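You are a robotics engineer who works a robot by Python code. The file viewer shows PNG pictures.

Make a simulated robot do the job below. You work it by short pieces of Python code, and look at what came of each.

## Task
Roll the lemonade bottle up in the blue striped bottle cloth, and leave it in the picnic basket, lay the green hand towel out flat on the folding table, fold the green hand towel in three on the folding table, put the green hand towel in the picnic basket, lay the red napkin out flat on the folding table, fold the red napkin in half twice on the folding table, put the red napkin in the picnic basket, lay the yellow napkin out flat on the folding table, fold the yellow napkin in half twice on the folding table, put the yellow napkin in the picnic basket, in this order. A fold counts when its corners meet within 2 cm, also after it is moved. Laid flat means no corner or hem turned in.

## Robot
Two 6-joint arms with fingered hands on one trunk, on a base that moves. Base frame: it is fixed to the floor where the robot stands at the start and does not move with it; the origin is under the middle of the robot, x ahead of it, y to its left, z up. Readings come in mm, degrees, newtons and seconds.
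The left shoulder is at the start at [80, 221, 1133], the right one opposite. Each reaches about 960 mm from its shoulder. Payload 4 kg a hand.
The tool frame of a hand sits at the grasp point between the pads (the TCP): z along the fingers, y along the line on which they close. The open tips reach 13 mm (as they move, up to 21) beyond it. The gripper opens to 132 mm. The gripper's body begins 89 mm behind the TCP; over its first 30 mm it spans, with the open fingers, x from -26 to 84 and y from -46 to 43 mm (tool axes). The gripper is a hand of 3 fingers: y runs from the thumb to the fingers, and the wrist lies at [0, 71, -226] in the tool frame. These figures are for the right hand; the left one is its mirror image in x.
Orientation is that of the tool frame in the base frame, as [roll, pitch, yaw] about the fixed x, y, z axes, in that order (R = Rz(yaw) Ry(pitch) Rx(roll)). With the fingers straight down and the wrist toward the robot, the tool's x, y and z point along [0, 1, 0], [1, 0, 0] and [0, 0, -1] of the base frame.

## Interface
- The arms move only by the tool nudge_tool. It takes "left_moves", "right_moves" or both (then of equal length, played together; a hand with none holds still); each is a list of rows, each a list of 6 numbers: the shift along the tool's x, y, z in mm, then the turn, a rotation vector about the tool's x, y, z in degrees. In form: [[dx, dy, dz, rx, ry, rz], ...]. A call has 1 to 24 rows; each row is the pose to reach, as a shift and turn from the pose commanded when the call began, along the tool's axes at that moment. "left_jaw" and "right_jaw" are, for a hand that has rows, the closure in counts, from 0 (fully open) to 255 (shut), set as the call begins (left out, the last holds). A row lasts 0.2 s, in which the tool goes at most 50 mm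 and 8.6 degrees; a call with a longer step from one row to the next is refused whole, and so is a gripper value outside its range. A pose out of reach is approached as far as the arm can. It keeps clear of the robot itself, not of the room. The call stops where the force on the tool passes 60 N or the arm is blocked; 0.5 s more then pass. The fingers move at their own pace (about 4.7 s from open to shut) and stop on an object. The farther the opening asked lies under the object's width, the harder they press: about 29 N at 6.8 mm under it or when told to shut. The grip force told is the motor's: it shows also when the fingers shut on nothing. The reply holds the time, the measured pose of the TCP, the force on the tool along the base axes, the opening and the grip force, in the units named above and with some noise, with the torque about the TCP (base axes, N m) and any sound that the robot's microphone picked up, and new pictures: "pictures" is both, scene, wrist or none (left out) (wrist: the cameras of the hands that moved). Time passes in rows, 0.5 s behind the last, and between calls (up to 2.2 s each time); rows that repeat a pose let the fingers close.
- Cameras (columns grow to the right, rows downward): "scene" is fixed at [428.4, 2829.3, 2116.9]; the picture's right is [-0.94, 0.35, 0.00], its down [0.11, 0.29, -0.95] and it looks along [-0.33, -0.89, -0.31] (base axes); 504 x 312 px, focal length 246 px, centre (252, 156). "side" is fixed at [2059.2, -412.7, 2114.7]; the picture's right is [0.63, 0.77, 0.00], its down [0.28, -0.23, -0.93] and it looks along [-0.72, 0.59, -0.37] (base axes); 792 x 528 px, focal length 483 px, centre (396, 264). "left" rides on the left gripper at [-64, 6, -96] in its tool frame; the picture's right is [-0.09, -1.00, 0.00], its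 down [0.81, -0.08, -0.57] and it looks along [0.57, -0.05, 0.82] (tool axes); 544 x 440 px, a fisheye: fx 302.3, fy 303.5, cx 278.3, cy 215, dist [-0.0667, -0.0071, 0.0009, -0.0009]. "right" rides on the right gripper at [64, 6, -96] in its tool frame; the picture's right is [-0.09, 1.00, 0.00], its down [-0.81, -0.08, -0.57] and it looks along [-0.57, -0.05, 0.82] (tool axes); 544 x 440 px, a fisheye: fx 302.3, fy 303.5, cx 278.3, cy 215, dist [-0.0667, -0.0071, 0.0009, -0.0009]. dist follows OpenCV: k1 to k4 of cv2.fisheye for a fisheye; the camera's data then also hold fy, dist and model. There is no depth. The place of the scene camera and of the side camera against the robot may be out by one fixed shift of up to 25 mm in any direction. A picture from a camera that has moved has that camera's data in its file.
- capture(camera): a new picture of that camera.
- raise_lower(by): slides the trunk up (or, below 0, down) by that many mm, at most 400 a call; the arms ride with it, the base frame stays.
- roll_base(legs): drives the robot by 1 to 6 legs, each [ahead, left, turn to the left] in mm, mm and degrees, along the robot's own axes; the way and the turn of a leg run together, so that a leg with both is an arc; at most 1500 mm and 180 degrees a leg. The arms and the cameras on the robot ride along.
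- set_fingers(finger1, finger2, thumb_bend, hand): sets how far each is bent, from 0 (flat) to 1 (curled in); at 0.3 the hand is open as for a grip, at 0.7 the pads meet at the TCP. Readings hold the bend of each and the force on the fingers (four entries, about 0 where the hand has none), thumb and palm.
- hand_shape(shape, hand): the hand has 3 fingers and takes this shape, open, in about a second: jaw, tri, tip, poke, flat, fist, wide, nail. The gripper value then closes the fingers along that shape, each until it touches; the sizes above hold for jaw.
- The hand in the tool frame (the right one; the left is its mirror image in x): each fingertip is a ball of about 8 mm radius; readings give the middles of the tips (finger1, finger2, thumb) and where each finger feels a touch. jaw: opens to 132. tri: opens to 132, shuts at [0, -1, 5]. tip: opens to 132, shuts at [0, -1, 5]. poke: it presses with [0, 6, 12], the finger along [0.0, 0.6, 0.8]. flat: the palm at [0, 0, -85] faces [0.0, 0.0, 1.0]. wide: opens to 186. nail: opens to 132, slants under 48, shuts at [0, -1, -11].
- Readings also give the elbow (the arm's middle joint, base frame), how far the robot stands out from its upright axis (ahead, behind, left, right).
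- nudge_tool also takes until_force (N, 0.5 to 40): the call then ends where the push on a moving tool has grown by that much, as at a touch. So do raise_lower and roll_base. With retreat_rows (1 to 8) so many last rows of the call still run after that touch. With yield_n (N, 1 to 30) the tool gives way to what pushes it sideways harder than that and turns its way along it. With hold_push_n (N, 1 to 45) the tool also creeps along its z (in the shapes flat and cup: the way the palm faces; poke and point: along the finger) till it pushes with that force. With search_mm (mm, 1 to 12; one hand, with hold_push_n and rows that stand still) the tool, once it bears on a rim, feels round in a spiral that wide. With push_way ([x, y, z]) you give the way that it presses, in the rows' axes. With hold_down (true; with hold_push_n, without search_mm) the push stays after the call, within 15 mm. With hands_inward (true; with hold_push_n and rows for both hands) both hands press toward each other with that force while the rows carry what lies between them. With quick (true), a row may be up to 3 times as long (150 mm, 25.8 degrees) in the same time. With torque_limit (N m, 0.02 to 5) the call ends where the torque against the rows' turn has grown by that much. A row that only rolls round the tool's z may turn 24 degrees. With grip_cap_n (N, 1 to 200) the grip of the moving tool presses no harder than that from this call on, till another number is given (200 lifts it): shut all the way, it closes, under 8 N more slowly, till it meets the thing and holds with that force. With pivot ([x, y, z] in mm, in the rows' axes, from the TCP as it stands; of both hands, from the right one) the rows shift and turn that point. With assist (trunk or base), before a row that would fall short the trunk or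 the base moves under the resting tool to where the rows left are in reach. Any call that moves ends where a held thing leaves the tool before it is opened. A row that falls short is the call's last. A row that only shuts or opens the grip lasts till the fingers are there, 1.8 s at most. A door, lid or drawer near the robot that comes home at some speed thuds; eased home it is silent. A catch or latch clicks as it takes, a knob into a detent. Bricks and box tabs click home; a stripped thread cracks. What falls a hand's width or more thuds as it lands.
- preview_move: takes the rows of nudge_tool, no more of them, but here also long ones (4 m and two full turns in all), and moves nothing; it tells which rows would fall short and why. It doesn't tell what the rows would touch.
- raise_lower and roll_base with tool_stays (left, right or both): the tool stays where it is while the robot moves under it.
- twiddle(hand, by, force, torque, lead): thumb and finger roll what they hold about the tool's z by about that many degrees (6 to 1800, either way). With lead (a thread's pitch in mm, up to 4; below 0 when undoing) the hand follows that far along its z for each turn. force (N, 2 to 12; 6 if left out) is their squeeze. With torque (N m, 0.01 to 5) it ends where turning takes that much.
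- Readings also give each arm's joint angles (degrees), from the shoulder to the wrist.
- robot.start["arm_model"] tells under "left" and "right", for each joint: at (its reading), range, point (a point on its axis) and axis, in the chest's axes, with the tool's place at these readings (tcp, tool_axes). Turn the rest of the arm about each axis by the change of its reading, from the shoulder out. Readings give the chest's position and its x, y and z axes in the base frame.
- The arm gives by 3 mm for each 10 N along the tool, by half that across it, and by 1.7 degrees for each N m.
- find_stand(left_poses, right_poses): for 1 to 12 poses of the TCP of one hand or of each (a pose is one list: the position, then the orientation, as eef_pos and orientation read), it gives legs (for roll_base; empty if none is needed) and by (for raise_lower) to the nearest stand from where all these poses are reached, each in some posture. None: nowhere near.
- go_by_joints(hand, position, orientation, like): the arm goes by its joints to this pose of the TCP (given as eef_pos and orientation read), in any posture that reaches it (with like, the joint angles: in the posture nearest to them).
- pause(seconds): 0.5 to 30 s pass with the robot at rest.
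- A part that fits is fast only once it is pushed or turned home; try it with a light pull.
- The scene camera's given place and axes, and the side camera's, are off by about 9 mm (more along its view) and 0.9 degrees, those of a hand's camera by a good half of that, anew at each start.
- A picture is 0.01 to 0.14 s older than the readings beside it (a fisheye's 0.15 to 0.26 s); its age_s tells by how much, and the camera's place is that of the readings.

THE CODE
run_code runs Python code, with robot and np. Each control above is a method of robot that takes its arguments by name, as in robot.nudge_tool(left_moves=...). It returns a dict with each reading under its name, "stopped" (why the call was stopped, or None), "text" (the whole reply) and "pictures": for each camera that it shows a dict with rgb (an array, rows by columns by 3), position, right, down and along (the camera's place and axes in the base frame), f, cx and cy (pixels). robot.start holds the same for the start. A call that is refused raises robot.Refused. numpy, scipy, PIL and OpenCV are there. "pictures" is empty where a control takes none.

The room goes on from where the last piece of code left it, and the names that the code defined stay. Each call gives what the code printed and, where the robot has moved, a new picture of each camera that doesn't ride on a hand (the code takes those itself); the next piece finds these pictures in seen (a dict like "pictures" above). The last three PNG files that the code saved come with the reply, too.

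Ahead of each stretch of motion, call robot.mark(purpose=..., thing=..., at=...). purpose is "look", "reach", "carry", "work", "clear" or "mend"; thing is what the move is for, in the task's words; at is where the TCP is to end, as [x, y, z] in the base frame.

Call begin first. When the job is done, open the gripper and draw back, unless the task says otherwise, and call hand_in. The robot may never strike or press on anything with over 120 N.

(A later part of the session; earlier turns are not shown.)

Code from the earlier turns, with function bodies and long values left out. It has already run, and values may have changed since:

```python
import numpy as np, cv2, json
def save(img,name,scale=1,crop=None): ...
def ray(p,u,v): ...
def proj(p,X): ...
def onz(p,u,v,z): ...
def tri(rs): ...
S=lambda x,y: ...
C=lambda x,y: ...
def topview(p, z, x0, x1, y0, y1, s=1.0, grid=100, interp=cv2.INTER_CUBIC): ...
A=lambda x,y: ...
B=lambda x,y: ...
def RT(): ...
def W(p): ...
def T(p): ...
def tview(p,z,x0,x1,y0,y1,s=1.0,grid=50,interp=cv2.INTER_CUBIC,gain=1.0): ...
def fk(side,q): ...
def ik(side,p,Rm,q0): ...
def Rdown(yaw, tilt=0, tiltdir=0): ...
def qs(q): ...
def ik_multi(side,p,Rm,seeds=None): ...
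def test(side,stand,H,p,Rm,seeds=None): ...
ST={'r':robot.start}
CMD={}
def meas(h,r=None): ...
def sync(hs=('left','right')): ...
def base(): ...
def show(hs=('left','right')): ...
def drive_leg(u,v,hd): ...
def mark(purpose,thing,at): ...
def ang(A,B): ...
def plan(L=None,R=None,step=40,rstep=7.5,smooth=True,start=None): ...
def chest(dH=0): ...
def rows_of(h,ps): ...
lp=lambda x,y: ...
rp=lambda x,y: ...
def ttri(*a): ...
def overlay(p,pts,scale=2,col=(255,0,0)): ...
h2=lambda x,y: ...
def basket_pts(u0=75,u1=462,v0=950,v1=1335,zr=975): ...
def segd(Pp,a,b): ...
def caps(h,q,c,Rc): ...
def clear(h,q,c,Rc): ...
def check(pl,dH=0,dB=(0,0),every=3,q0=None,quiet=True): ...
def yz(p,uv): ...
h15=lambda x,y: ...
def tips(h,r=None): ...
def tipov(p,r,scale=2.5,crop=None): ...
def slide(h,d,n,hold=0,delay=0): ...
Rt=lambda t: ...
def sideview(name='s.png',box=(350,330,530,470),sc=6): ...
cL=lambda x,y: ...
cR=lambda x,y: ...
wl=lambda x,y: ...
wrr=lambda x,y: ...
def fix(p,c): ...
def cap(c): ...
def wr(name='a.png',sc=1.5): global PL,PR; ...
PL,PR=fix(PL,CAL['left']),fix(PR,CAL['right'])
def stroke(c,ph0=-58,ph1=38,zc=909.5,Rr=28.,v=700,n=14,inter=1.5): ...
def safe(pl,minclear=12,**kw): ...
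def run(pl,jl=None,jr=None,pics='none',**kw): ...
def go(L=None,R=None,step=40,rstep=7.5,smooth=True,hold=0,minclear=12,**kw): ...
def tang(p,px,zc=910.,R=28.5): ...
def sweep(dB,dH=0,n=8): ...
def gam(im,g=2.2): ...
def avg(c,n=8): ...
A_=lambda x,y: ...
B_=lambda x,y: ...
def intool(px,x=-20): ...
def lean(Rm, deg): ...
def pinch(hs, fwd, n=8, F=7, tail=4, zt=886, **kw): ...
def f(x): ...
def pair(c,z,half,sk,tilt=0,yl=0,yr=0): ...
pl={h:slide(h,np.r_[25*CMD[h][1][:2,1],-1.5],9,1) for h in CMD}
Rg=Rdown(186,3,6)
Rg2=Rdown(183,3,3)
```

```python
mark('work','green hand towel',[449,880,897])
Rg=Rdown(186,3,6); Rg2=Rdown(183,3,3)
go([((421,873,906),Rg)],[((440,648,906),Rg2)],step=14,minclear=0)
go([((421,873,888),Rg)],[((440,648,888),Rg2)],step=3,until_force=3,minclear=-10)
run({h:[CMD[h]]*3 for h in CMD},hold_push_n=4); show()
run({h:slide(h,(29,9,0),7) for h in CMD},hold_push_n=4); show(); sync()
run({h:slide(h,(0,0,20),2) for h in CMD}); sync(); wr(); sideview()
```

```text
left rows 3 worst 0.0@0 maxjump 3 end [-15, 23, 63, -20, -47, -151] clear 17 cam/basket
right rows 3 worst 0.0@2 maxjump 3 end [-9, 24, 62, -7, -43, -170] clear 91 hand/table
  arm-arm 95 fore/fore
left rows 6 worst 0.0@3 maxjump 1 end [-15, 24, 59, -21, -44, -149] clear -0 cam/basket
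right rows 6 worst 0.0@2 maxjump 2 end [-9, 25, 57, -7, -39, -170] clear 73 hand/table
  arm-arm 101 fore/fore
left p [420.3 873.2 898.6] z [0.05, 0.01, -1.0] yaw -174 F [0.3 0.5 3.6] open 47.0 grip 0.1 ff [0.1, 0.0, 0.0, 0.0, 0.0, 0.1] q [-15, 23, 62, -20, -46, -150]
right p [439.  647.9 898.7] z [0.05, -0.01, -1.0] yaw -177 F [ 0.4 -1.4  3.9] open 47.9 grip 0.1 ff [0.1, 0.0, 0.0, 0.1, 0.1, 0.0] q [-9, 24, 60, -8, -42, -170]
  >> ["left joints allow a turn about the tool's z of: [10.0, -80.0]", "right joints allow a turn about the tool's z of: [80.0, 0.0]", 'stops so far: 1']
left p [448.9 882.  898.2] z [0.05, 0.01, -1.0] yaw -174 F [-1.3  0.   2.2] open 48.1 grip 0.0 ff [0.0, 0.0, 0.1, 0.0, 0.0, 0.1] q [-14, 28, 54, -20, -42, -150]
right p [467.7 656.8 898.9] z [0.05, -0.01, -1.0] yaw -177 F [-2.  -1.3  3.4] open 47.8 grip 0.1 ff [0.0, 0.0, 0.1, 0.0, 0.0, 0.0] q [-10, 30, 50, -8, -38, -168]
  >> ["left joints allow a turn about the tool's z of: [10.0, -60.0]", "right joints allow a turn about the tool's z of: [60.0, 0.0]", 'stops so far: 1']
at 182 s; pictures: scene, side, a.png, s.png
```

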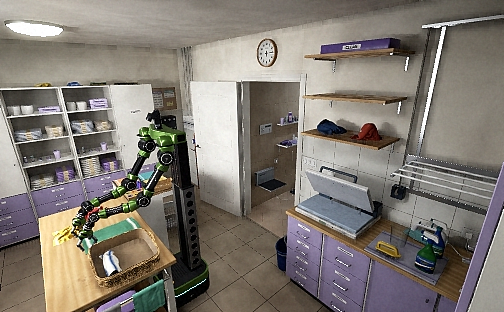

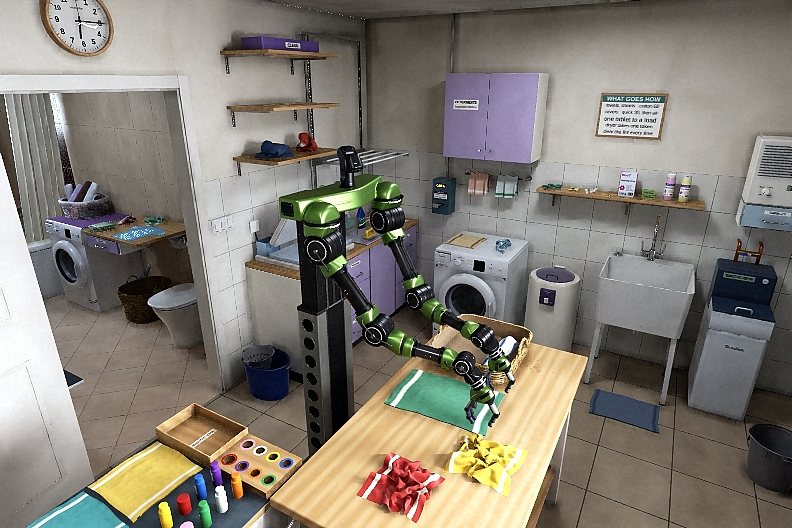

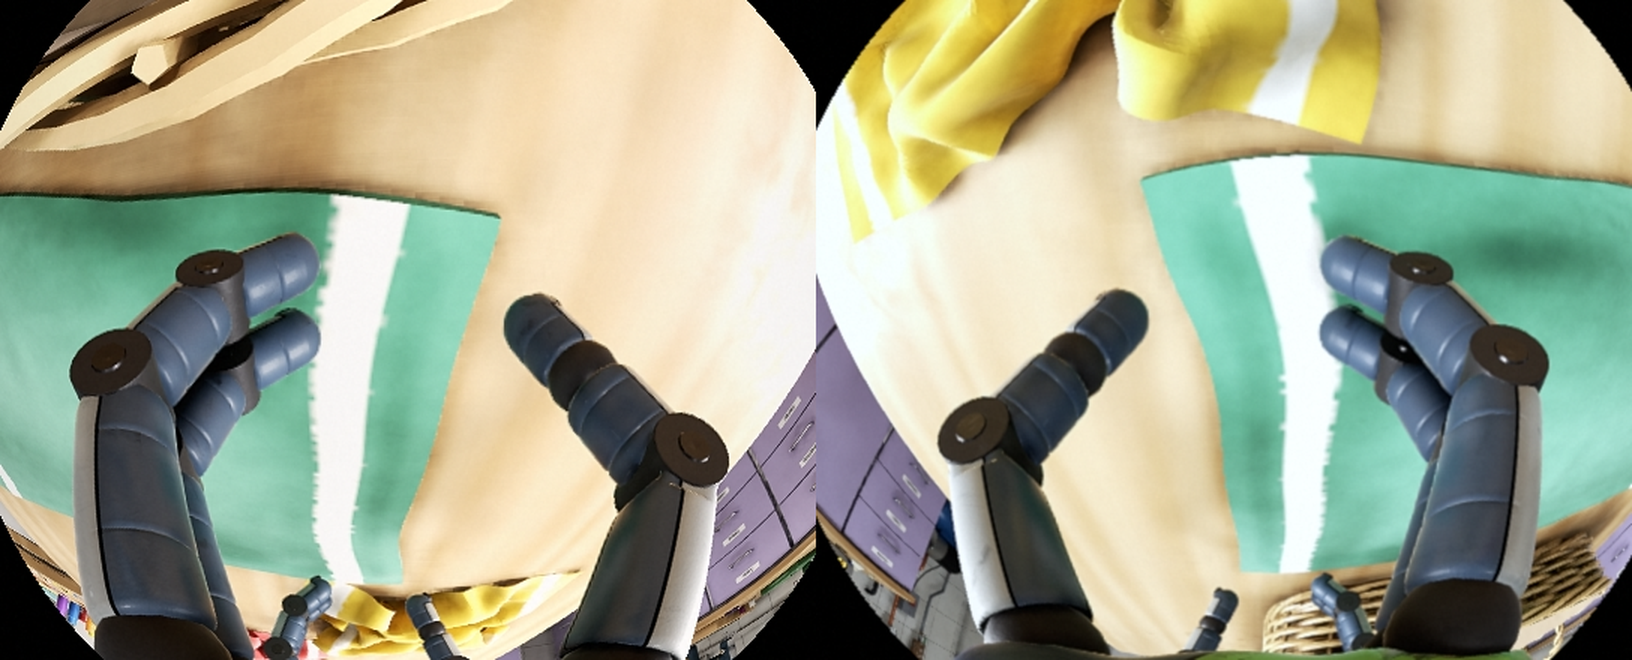

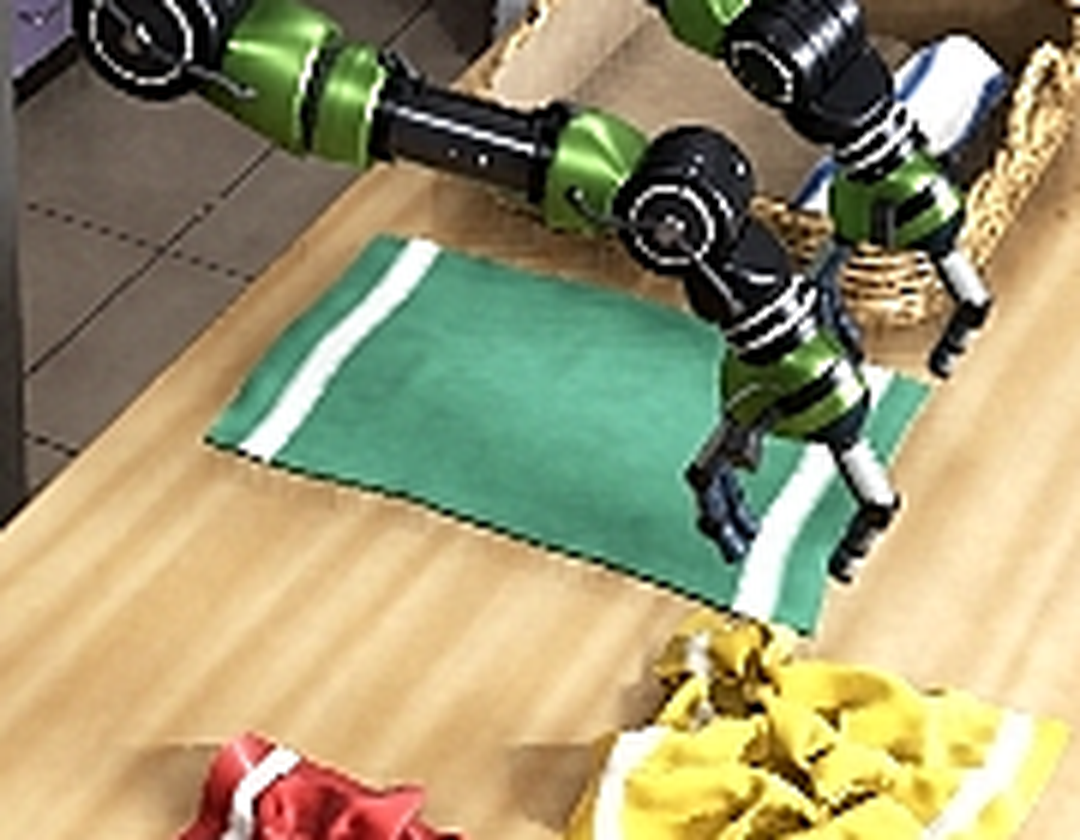

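```python
ST['r']=robot.pause(seconds=1.0)
sd=cap('side'); sd['rgb']=avg('side',6)
save(tview(sd,886,20,540,540,960,2.2),'a.png')
save(np.hstack([tview(PL,886,20,540,540,960,1.8),tview(PR,886,20,540,540,960,1.8)]),'b.png')
print(T(onz(PL,*wl(500,217),886)),T(onz(PR,*wrr(1142,180),886)))
```

```text
[473.1 903.2 886. ] [496.8 628.2 886. ]
at 183 s; pictures: scene, side, a.png, b.png
```

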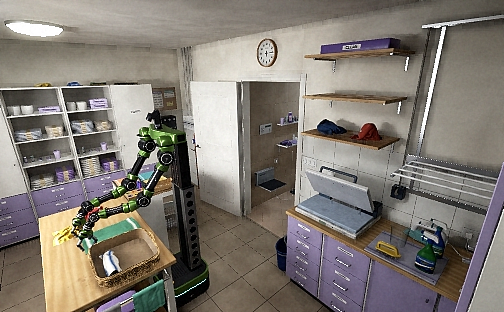

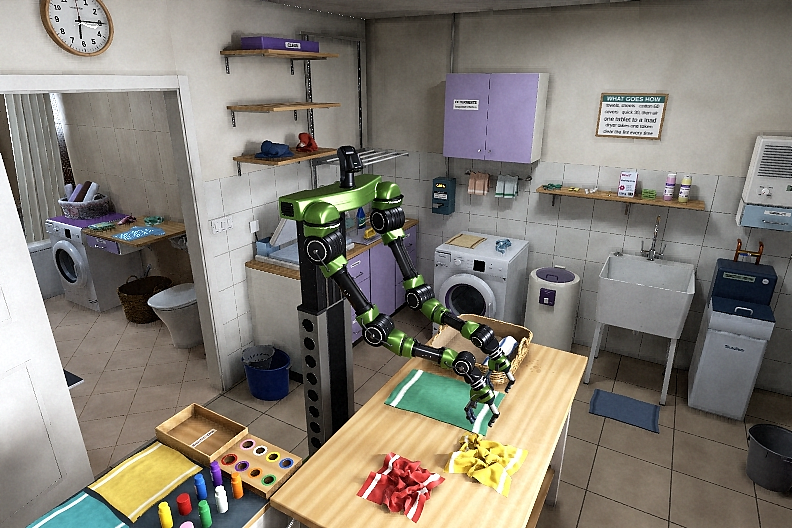

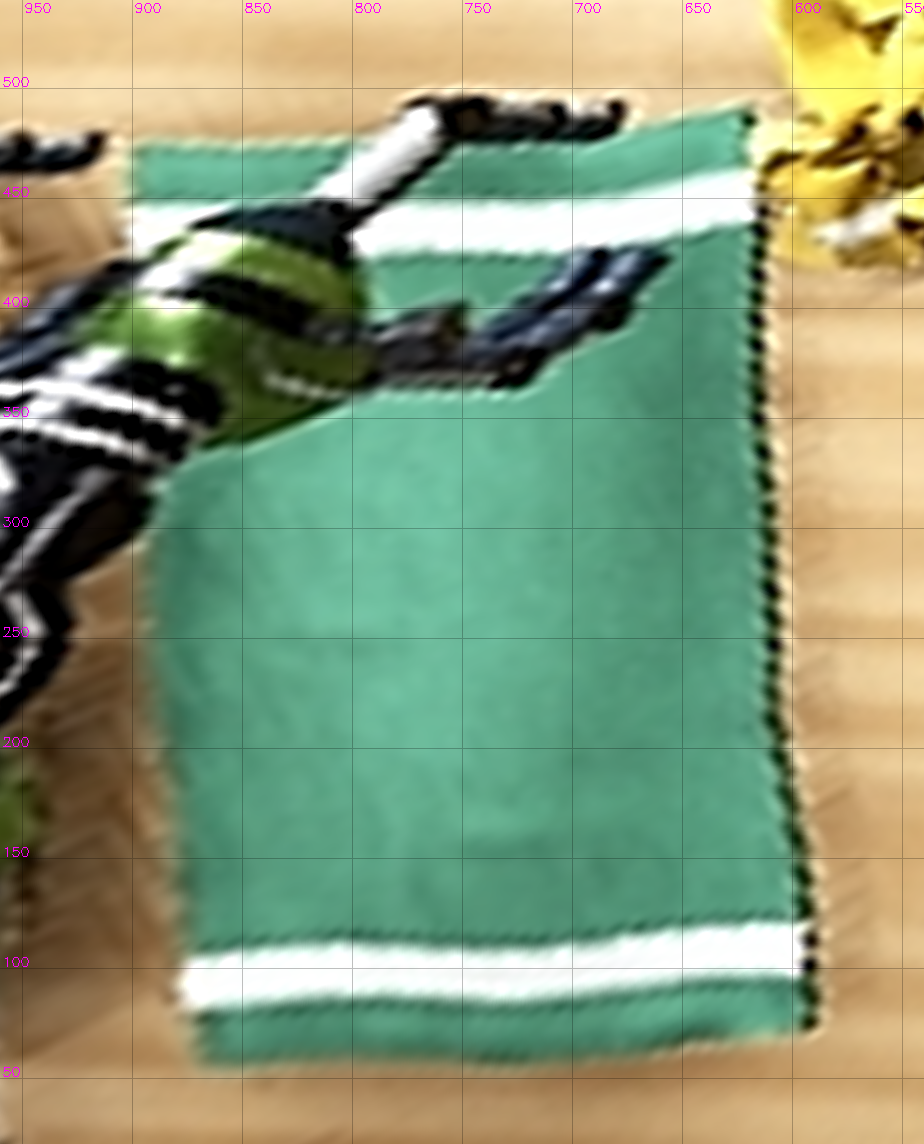

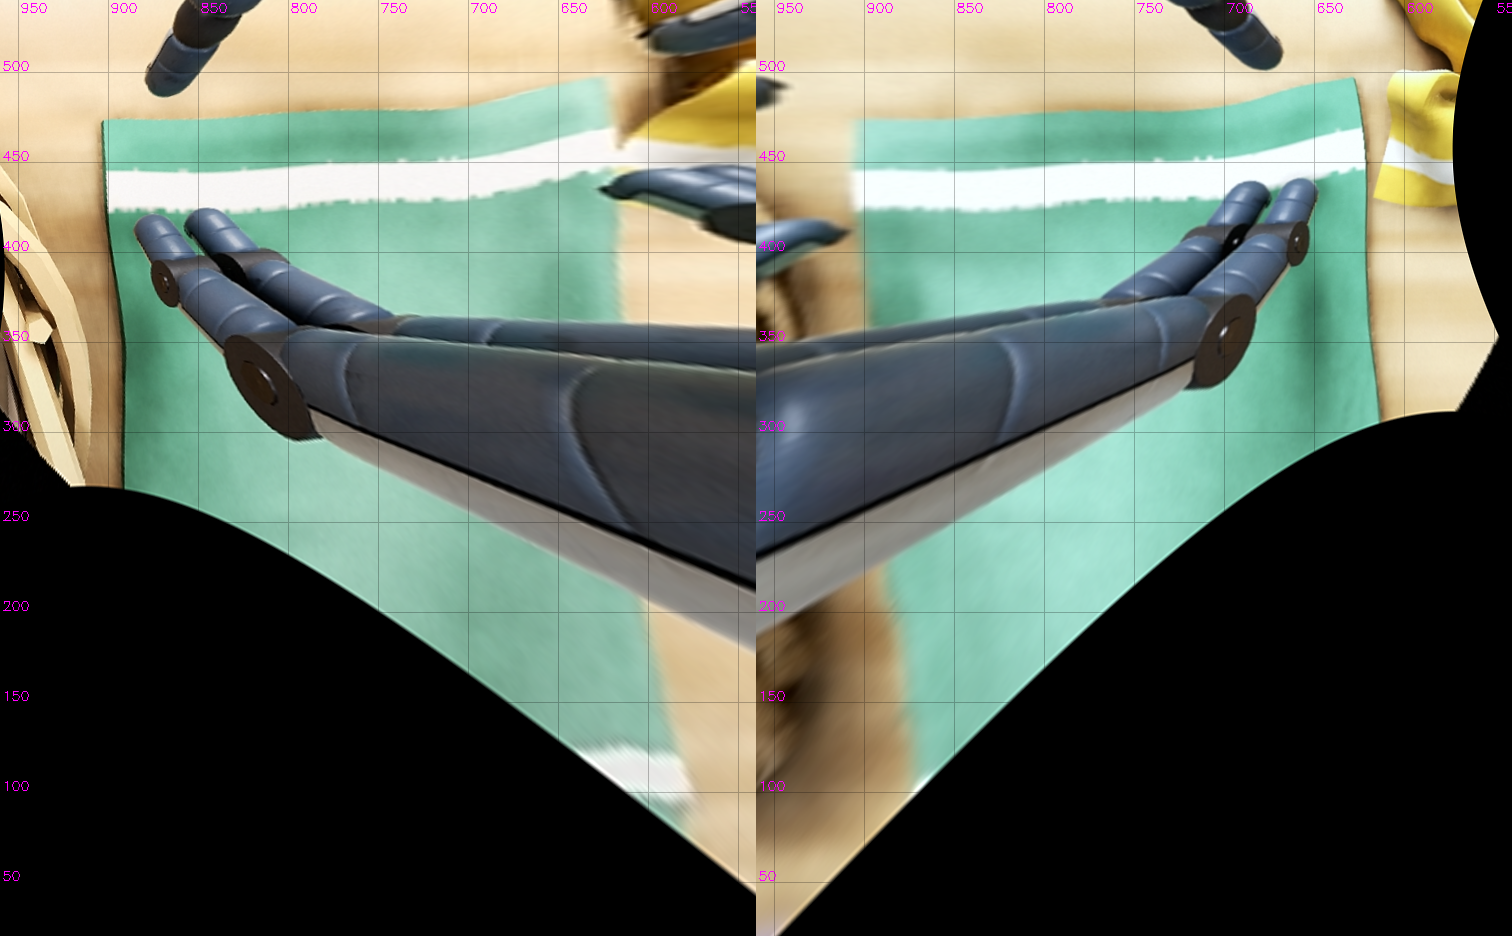

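```python
sk=4.6; eA=np.array([np.cos(np.radians(sk)),np.sin(np.radians(sk)),0]); nA=np.array([-eA[1],eA[0],0]); O=np.array([64,731.5,0])
TW=lambda a,l,z:O+a*eA+l*nA+[0,0,z]
RL_=lambda t:Rdown(180+sk,t,sk); RR_=lambda t:Rdown(182,t,sk)
mark('work','green hand towel',[425,866,897])
go([((447,866,905),RL_(-3))],[((460,661,905),RR_(-3))],step=8,minclear=0); show()
pinch(['left','right'],{'left':-23*eA,'right':-23*eA}); wr()
for h in CMD: print(h,(meas(h)[0]-O)@eA,(meas(h)[0]-O)@nA)
```

```text
left rows 3 worst 0.0@1 maxjump 4 end [-14, 33, 48, -15, -46, -154] clear 17 cam/basket
right rows 3 worst 0.0@1 maxjump 3 end [-10, 34, 47, -7, -44, -168] clear 90 hand/table
  arm-arm 82 fore/fore
left p [447.2 865.4 904.4] z [-0.05, -0.0, -1.0] yaw -176 F [-0.6  0.2  0.2] open 48.1 grip 0.0 ff [0.1, 0.0, 0.0, 0.1, 0.0, 0.1] q [-14, 33, 49, -15, -47, -155]
right p [459.8 660.6 905. ] z [-0.05, -0.0, -1.0] yaw -178 F [-0.1 -0.6 -0.2] open 47.8 grip 0.1 ff [0.1, 0.1, 0.0, 0.1, 0.0, 0.0] q [-10, 33, 48, -7, -44, -168]
  >> ["left joints allow a turn about the tool's z of: [10.0, -40.0]", "right joints allow a turn about the tool's z of: [50.0, 0.0]", 'stops so far: 1']
left p [447.7 865.5 895.8] z [-0.05, -0.01, -1.0] yaw -176 F [-0.7  0.3  7.8] open 47.4 grip 0.1 ff [0.1, 0.1, 0.1, 0.0, 5.6, 0.0] q [-14, 34, 45, -16, -44, -154]
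right p [460.7 660.9 897. ] z [-0.05, -0.0, -1.0] yaw -178 F [-0.8 -0.9  5.9] open 47.8 grip 0.1 ff [0.0, 0.0, 0.0, 0.1, 0.0, 0.1] q [-10, 34, 45, -8, -42, -168]
  >> ["left joints allow a turn about the tool's z of: [10.0, -40.0]", "right joints allow a turn about the tool's z of: [40.0, 0.0]", 'stops so far: 1']
left p [425.1 862.8 896. ] z [-0.05, -0.01, -1.0] yaw -176 F [-0.4 -0.9  6. ] open 0.0 grip 28.9 ff [0.0, 0.0, 0.0, 0.0, 0.0, 0.1] q [-15, 29, 54, -15, -48, -154]
right p [437.7 659.1 896.1] z [-0.05, -0.0, -1.0] yaw -178 F [0.2 0.5 5.9] open 2.2 grip 28.8 ff [0.0, 0.0, 0.1, 0.1, 0.0, 0.0] q [-10, 29, 54, -7, -46, -168]
  >> ["left joints allow a turn about the tool's z of: [10.0, -60.0]", "right joints allow a turn about the tool's z of: [60.0, 0.0]", 'stops so far: 1']
left 370.42176756587304 101.93844899218972
right 366.65214442821264 -102.18340172791333
at 191 s; pictures: scene, side, a.png
```

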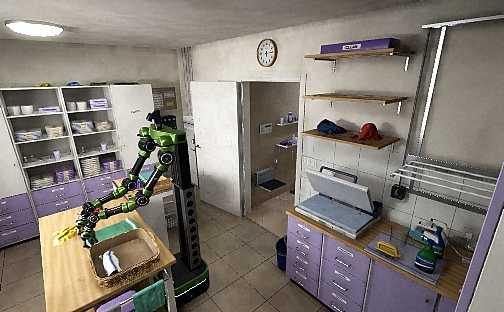

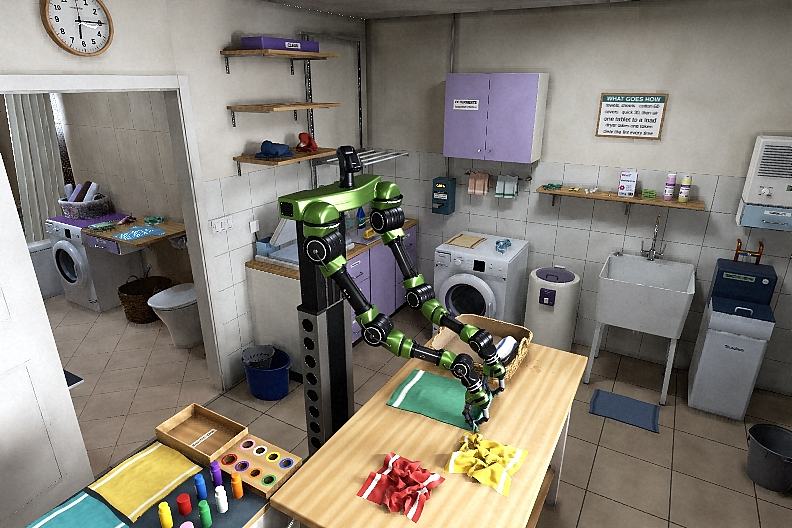

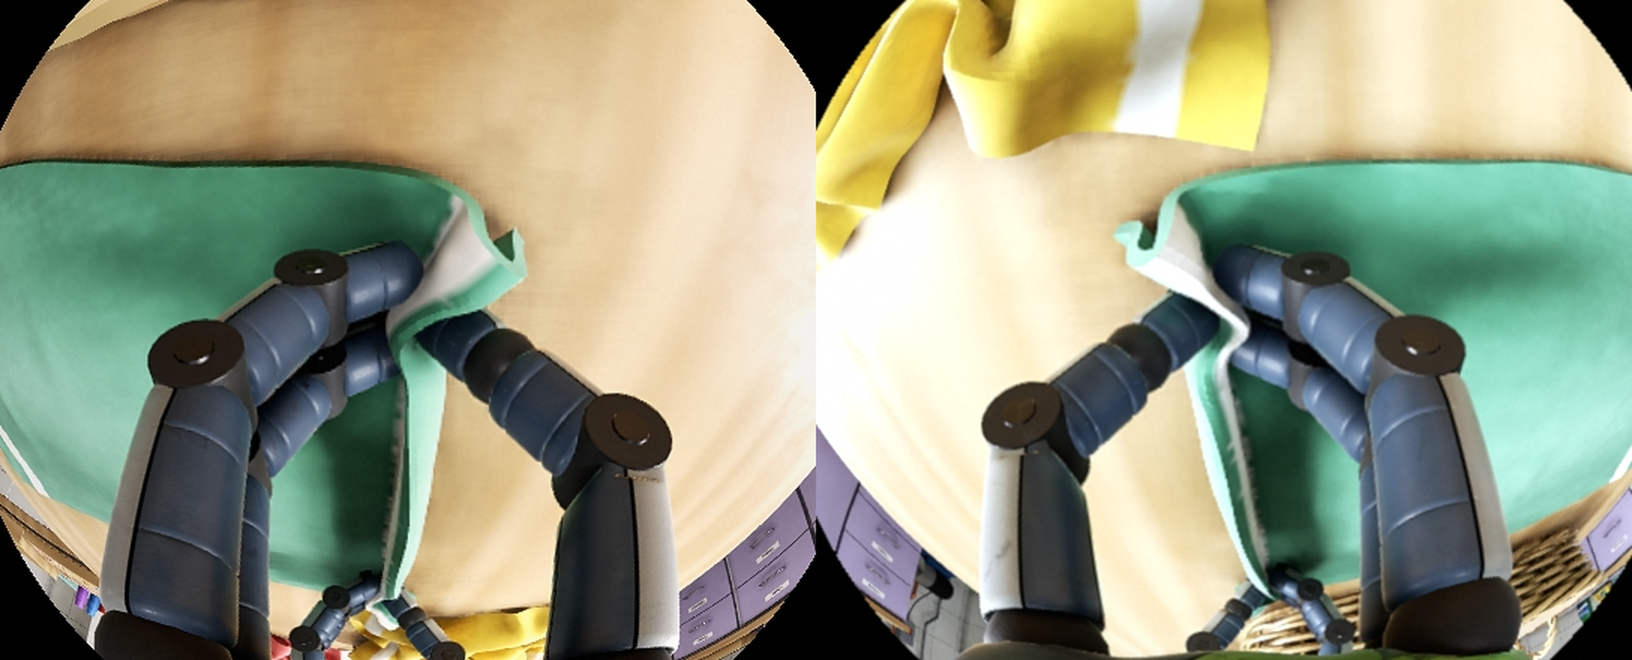

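```python
def arcpath(a0,a1,l,Rf,t0,t1,zs=(930,960,970,954,926,905),fs=(0.07,0.27,0.54,0.79,0.94,1.0),ts=(0.1,0.3,0.55,0.8,0.95,1)):
    return [(TW(a0+(a1-a0)*f,l,z),Rf(t0+(t1-t0)*t)) for f,z,t in zip(fs,zs,ts)]
Lw=arcpath(370,195,101,RL_,-3,25); Rw=arcpath(367,199,-101,RR_,-3,25)
mark('work','green hand towel',Lw[-1][0])
go(Lw,Rw,step=[14,17,17,17,14,9],rstep=4,minclear=4); show(); wr(); sideview()
```

```text
left rows 17 worst 0.0@11 maxjump 6 end [-33, -11, 97, -56, -41, -114] clear 18 cam/basket
right rows 17 worst 0.0@13 maxjump 7 end [-16, -14, 99, -32, -24, -143] clear 79 hand/table
  arm-arm 78 fore/fore
left p [248.9 848.1 902.9] z [0.42, 0.04, -0.91] yaw -175 F [ 0.8 -1.   0.6] open 0.0 grip 28.8 ff [0.0, 0.1, 0.0, 0.0, 0.1, 0.0] q [-33, -11, 96, -57, -41, -113]
right p [269.2 647.2 904. ] z [0.42, 0.03, -0.91] yaw -178 F [ 0.3 -1.1 -0.7] open 2.3 grip 28.9 ff [0.0, 0.1, 0.0, 0.1, 0.0, 0.1] q [-16, -14, 99, -32, -24, -143]
  >> ["left joints allow a turn about the tool's z of: [20.0, -310.0]", "right joints allow a turn about the tool's z of: [330.0, 0.0]", 'stops so far: 1']
at 195 s; pictures: scene, side, a.png, s.png
```

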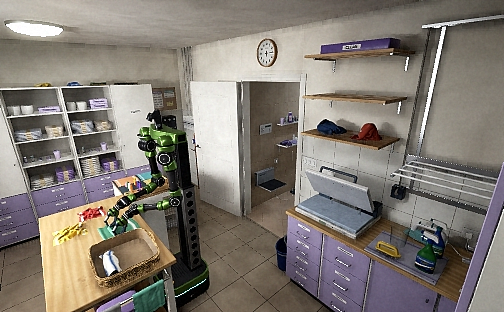

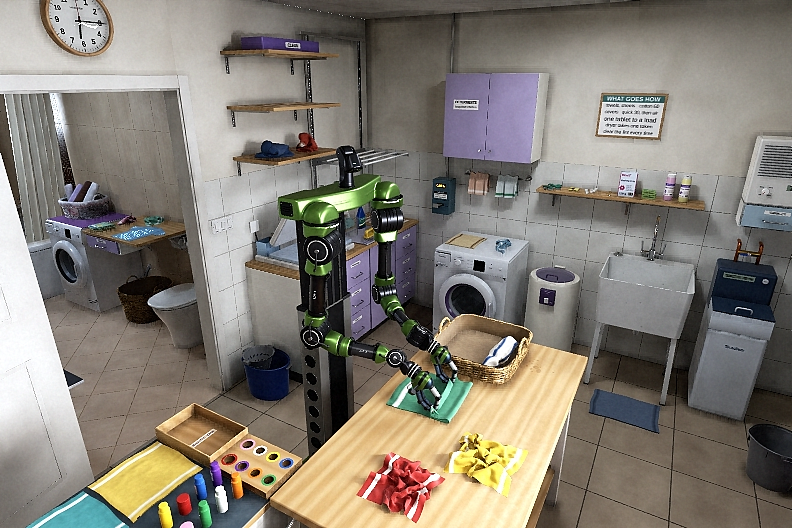

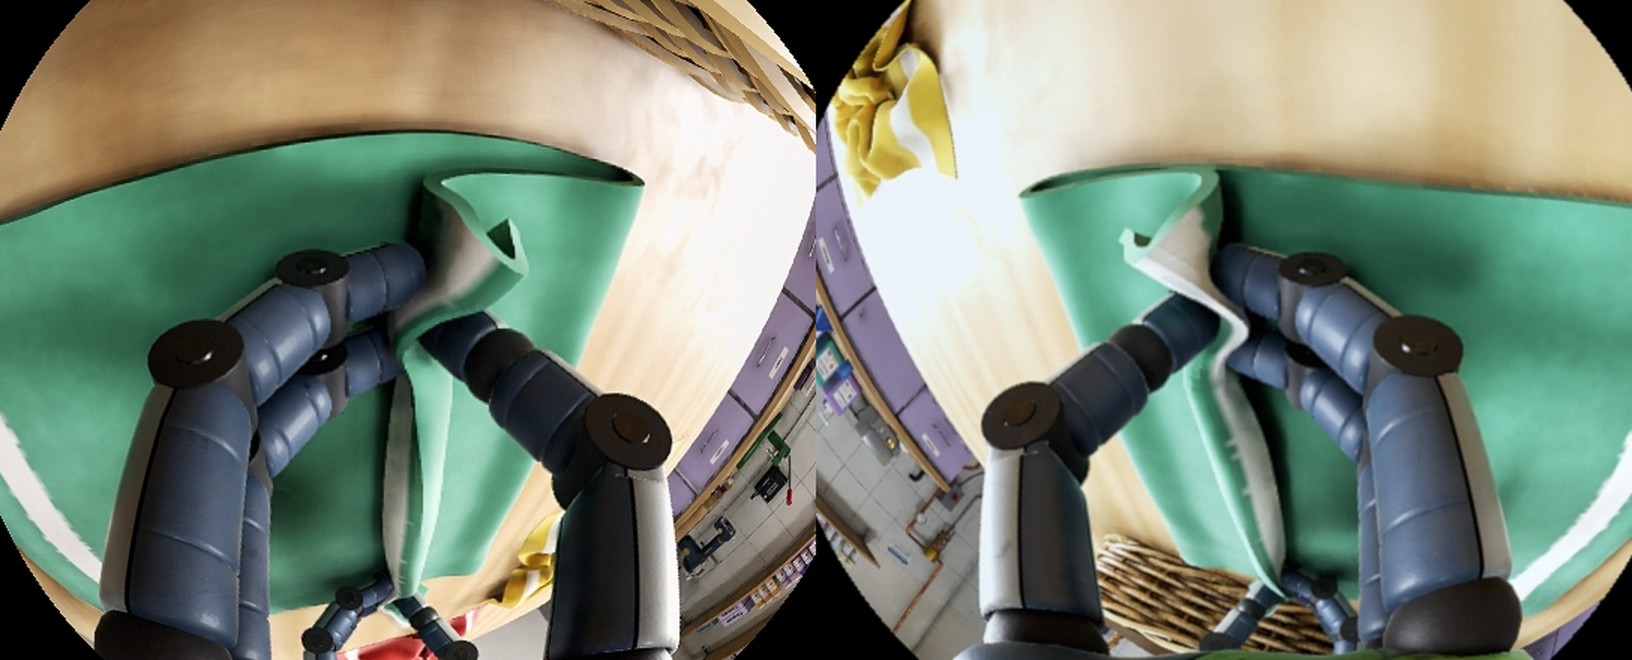

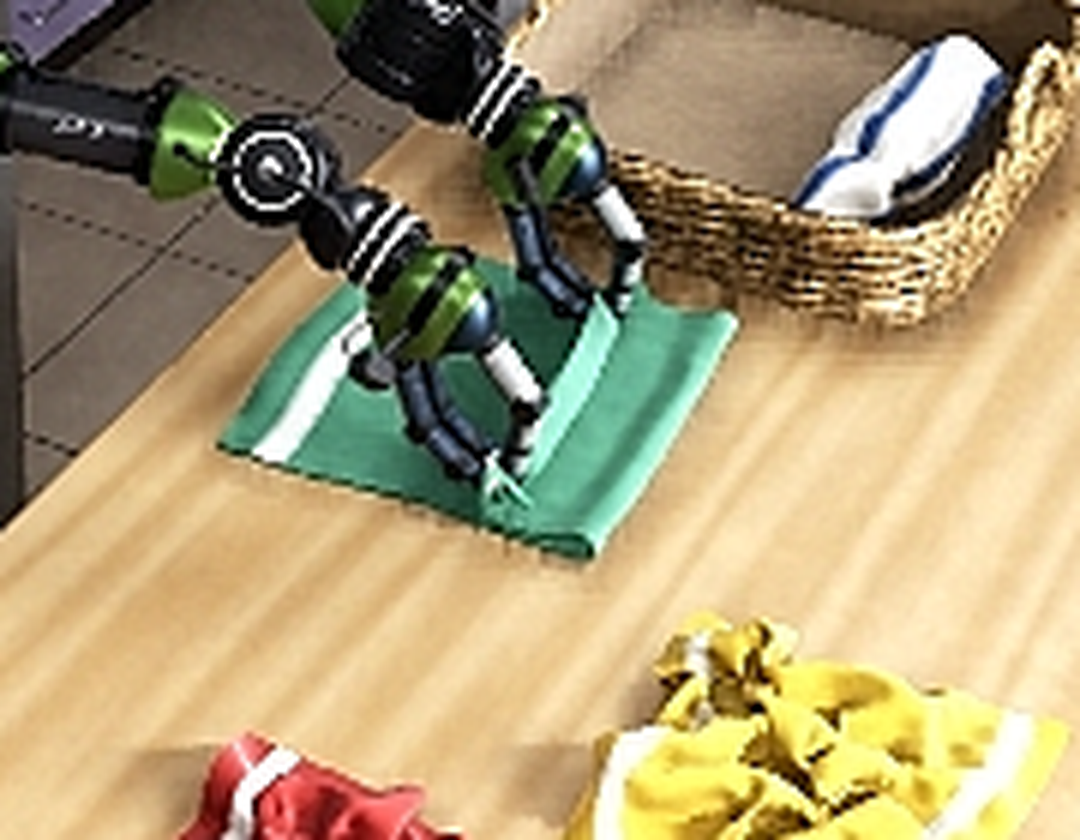

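```python
mark('work','green hand towel',TW(125,101,905))
def rel(a,l,Rf): return [(TW(a-14,l,905),Rf(12)),(TW(a-42,l,904),Rf(0)),(TW(a-70,l,904),Rf(0))]
go(rel(195,101,RL_),rel(199,-101,RR_),step=[3,7,9],rstep=3,jl=162,jr=162,minclear=4); show(); wr('b.png')
mark('clear','green hand towel',TW(90,101,945))
go([(TW(100,101,945),RL_(0))],[(TW(104,-101,945),RR_(0))],step=16); show(); wr(); sideview()
```

```text
left rows 12 worst 0.0@3 maxjump 6 end [-31, -10, 103, -25, -62, -139] clear 19 cam/basket
right rows 12 worst 0.0@8 maxjump 6 end [-15, -12, 106, -11, -55, -163] clear 81 hand/table
  arm-arm 79 fore/fore
left p [179.3 842.5 901.4] z [0.0, 0.0, -1.0] yaw -175 F [ 0.3 -0.1  0. ] open 47.3 grip 0.1 ff [0.0, 0.0, 0.1, 0.0, 0.0, 0.1] q [-31, -10, 104, -25, -62, -139]
right p [199.9 641.  902.8] z [-0.0, -0.0, -1.0] yaw -178 F [ 0.8 -1.   0. ] open 47.3 grip 0.1 ff [0.1, 0.0, 0.0, 0.1, 0.1, 0.0] q [-16, -12, 106, -11, -55, -163]
  >> ["left joints allow a turn about the tool's z of: [20.0, -90.0]", "right joints allow a turn about the tool's z of: [100.0, 0.0]", 'stops so far: 1']
left rows 4 worst 0.0@1 maxjump 2 end [-34, -13, 113, -25, -69, -140] clear 35 cam/basket
right rows 4 worst 0.0@2 maxjump 3 end [-16, -16, 116, -11, -61, -163] clear 99 hand/table
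  arm-arm 79 fore/fore
left p [154.6 840.2 942.2] z [0.0, 0.0, -1.0] yaw -175 F [-0.2  0.2 -0.3] open 47.3 grip 0.1 ff [0.0, 0.1, 0.0, 0.0, 0.0, 0.1] q [-34, -13, 113, -26, -69, -139]
right p [174.2 639.1 943.8] z [-0.0, -0.0, -1.0] yaw -178 F [ 0.3 -0.4 -0.3] open 47.5 grip 0.0 ff [0.1, 0.0, 0.0, 0.0, 0.0, 0.0] q [-17, -16, 116, -11, -61, -163]
  >> ["left joints allow a turn about the tool's z of: [20.0, -70.0]", "right joints allow a turn about the tool's z of: [90.0, 0.0]", 'stops so far: 1']
at 200 s; pictures: scene, side, b.png, a.png, s.png
```

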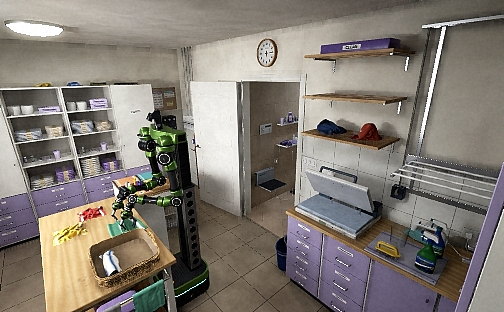

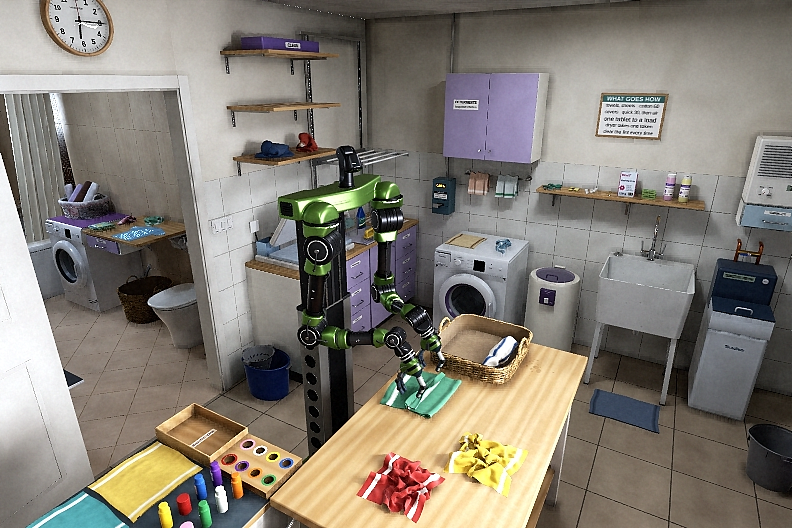

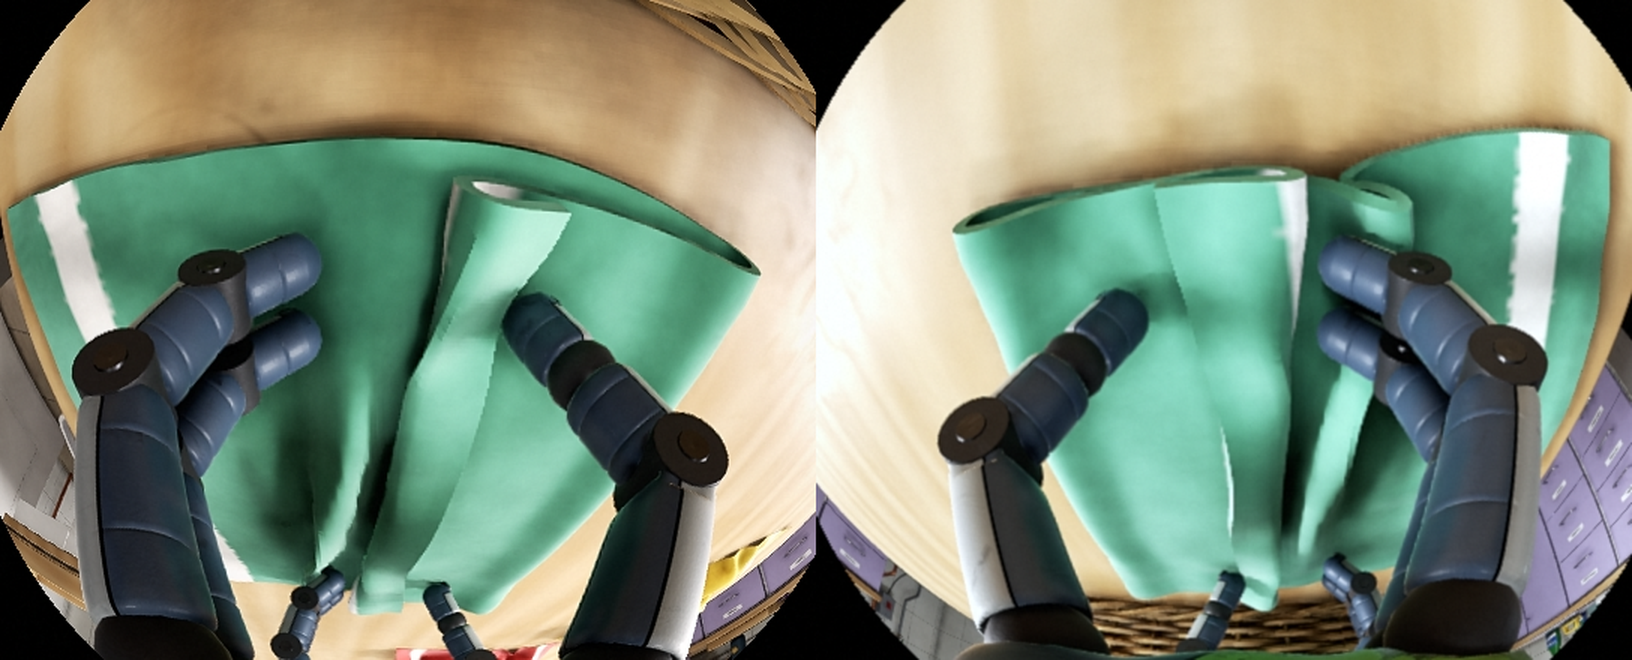

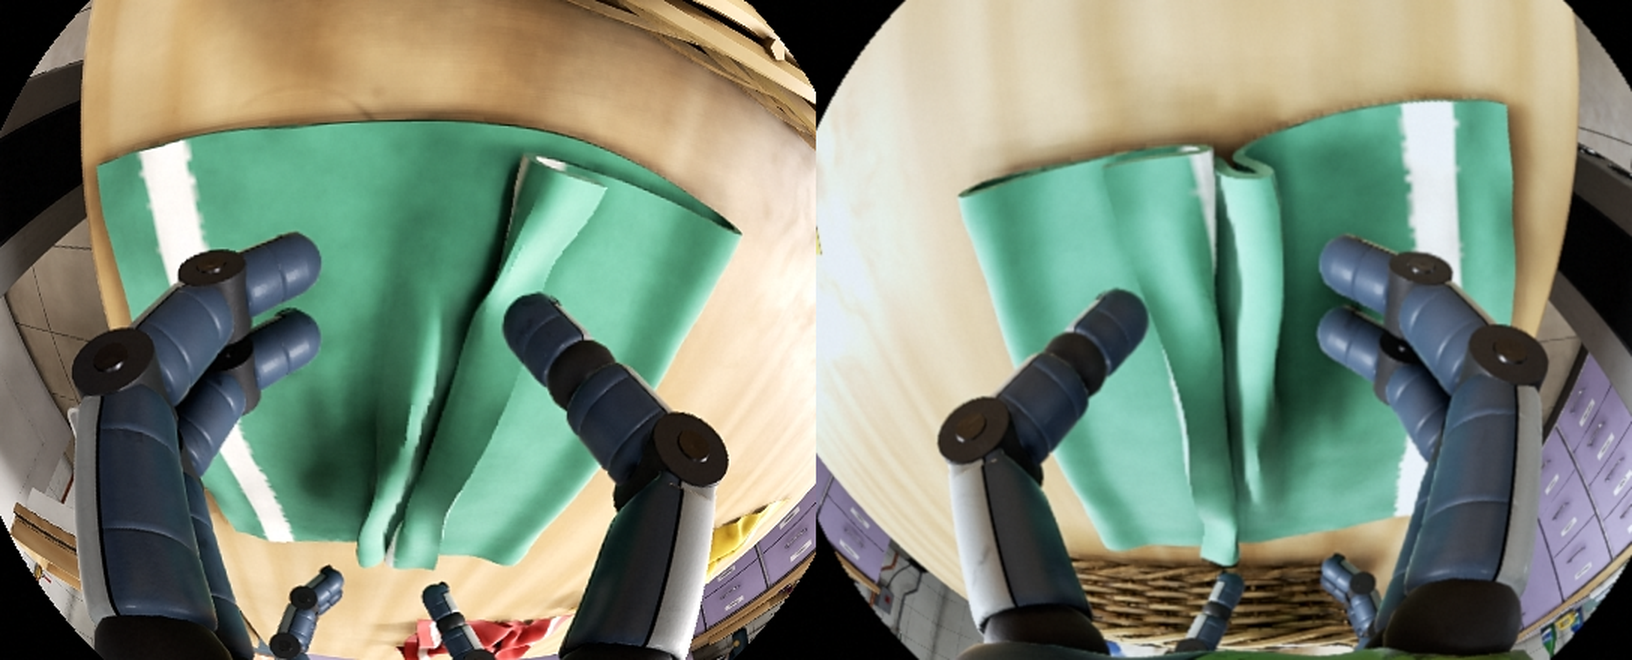

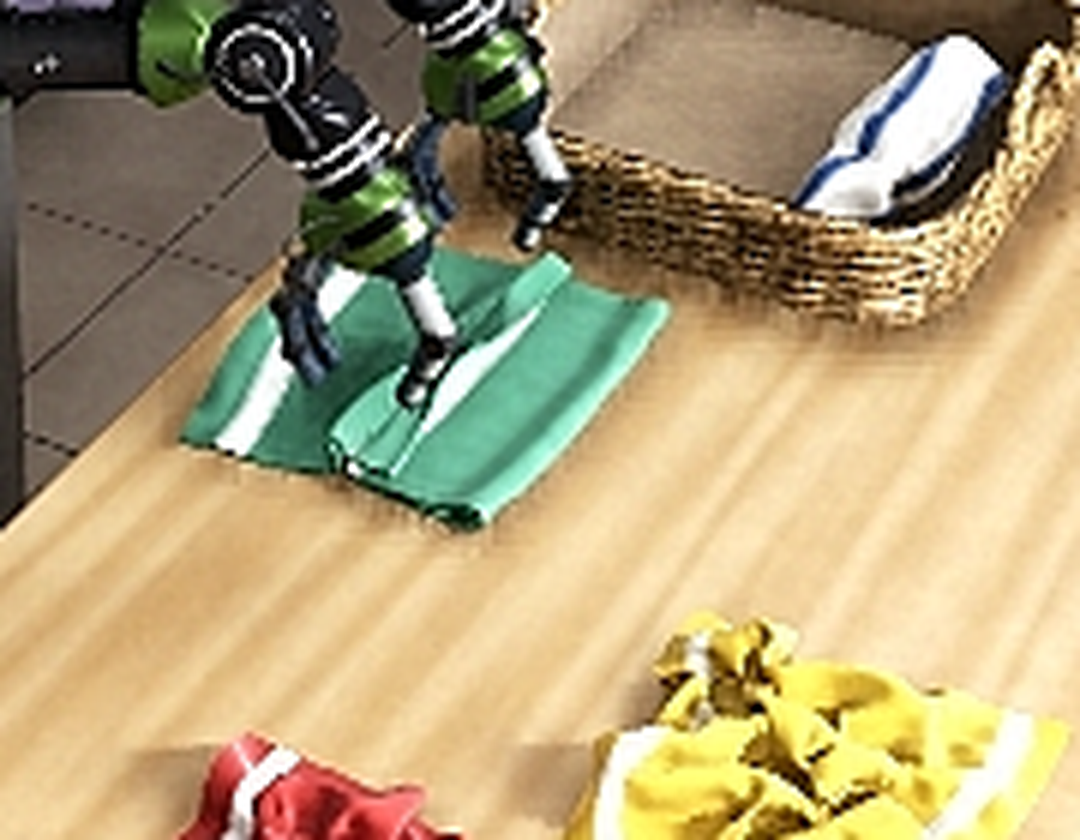

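```python
a=tview(PL,889,0,340,560,910,2.2); b=tview(PR,889,0,340,560,910,2.2); save(np.hstack([a,b]),'b.png')
for nm,(l,rr) in {'hem fold L':((524,155),(1236,566)),'hem corner L':((606,187),(1201,558)),'far fold L':((741,233),(1107,548)),'hem fold R':((400,567),(1210,147)),'hem corner R':((436,568),(1104,166)),'pleat R':((370,567),(1260,176)),'far fold R':((515,566),(960,196))}.items():
    print(nm,ttri((PL,wl(*l)),(PR,wrr(*rr))))
print('NL',T(onz(PL,*wl(98,165),885)),'NR',T(onz(PR,*wrr(1506,103),885)))
```

```text
hem fold L (array([182.7, 881.1, 909. ]), array([3.1, 3.1]))
hem corner L (array([210.9, 877.9, 904.3]), array([0.1, 0.1]))
far fold L (array([284.9, 880.3, 898.7]), array([0.1, 0.1]))
hem fold R (array([185.2, 603.3, 904.4]), array([5.8, 5.8]))
hem corner R (array([215.6, 605.5, 904. ]), array([1.2, 1.2]))
pleat R (array([166.7, 611.3, 910.8]), array([2.2, 2.2]))
far fold R (array([277.5, 607. , 901.6]), array([0.5, 0.5]))
NL [ 16.  852.9 885. ] NR [ 63.3 582.6 885. ]
at 200 s; pictures: b.png
```

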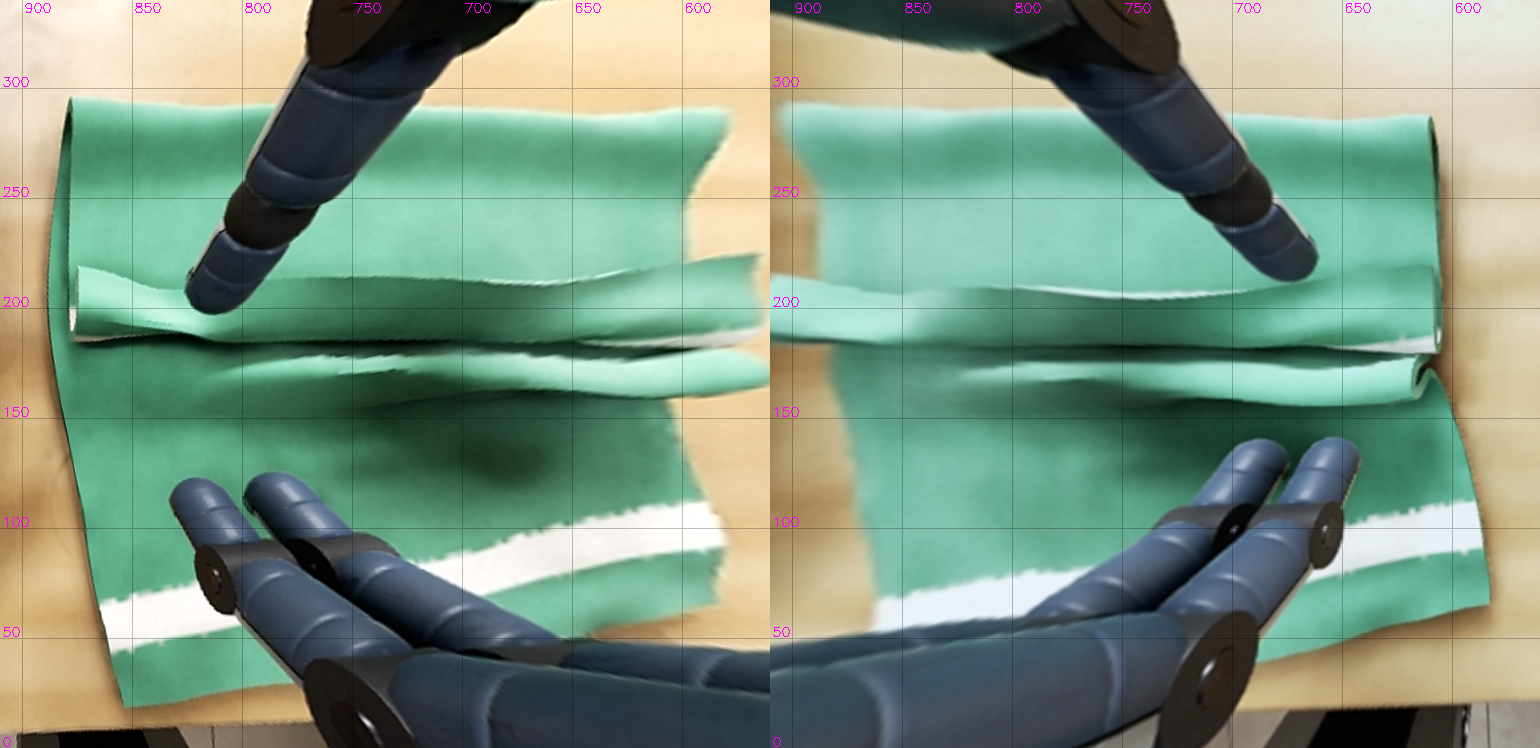

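```python
def thumb_t(o): return np.array([0,-(o/2+8.5),4.0])
def fing_t(o): return np.array([0,o/2+7.5,5.2])
def at_thumb(p,Rm,o): return (np.array(p,float)-Rm@thumb_t(o),Rm)
def at_fing(p,Rm,o): return (np.array(p,float)-Rm@fing_t(o),Rm)
def jaw(o): return int(round(255*(1-o/131.9)))
o=26; RA=lambda t:Rdown(182,t,2)
mark('mend','green hand towel',[262,845,903])
go([at_thumb((225,843,935),RA(-15),o),at_thumb((243,845,906),RA(-26),o)],[at_thumb((228,643,935),RA(-15),o),at_thumb((243,645,906),RA(-26),o)],step=[14,10],rstep=4,jl=jaw(o),jr=jaw(o),minclear=4)
go([at_thumb((243,845,886),RA(-26),o)],[at_thumb((243,645,886),RA(-26),o)],step=3,until_force=3,minclear=-10)
run({h:[CMD[h]]*3 for h in CMD},hold_push_n=4,push_way=[float(x) for x in RA(-26).T@[0,0,-1]]); show(); print(tips('left'),tips('right'))
run({'left':slide('left',(35,0,0),12),'right':slide('right',(58,3,0),12)},hold_push_n=4,push_way=[float(x) for x in RA(-26).T@[0,0,-1]]); show(); wr(); sideview()
```

```text
left rows 8 worst 0.0@7 maxjump 5 end [-20, 11, 84, -5, -82, -158] clear 30 cam/basket
right rows 8 worst 0.0@7 maxjump 5 end [-11, 8, 88, -2, -82, -170] clear 92 hand/table
  arm-arm 79 fore/fore
left rows 7 worst 0.0@0 maxjump 1 end [-20, 11, 81, -5, -79, -158] clear 15 cam/basket
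right rows 7 worst 0.0@2 maxjump 1 end [-12, 8, 85, -2, -79, -170] clear 72 hand/table
  arm-arm 80 fore/fore
left p [224.9 844.4 907. ] z [-0.43, -0.02, -0.9] yaw -178 F [-2.6  1.4  2.7] open 27.5 grip 0.0 ff [0.0, 0.1, 0.0, 0.1, 0.0, 0.0] q [-20, 10, 83, -5, -80, -158]
right p [223.8 644.6 908.7] z [-0.44, -0.01, -0.9] yaw -178 F [-0.5  0.6  3.5] open 26.9 grip 0.0 ff [0.0, 0.0, 0.0, 0.0, 0.0, 0.1] q [-12, 7, 88, -2, -81, -170]
  >> ["left joints allow a turn about the tool's z of: [10.0, -80.0]", "right joints allow a turn about the tool's z of: [80.0, 0.0]", 'stops so far: 1']
[[204.  855.3 911.2]
 [205.2 831.4 911.9]
 [243.5 845.3 894.8]] [[204.1 632.2 913.2]
 [202.6 655.5 913. ]
 [241.5 645.  895.5]]
left p [259.1 844.9 907.5] z [-0.43, -0.02, -0.9] yaw -178 F [-3.6  0.9  4.5] open 26.2 grip 0.2 ff [0.0, 0.1, 0.0, 0.0, 0.1, 0.0] q [-19, 16, 76, -5, -78, -159]
right p [281.8 647.3 908.7] z [-0.44, -0.01, -0.9] yaw -178 F [-2.4  0.6  3.5] open 25.9 grip 0.0 ff [0.0, 0.0, 0.0, 0.0, 0.0, 0.0] q [-10, 16, 75, -2, -78, -171]
  >> ["left joints allow a turn about the tool's z of: [10.0, -100.0]", "right joints allow a turn about the tool's z of: [110.0, 0.0]", 'stops so far: 1']
at 208 s; pictures: scene, side, a.png, s.png
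```

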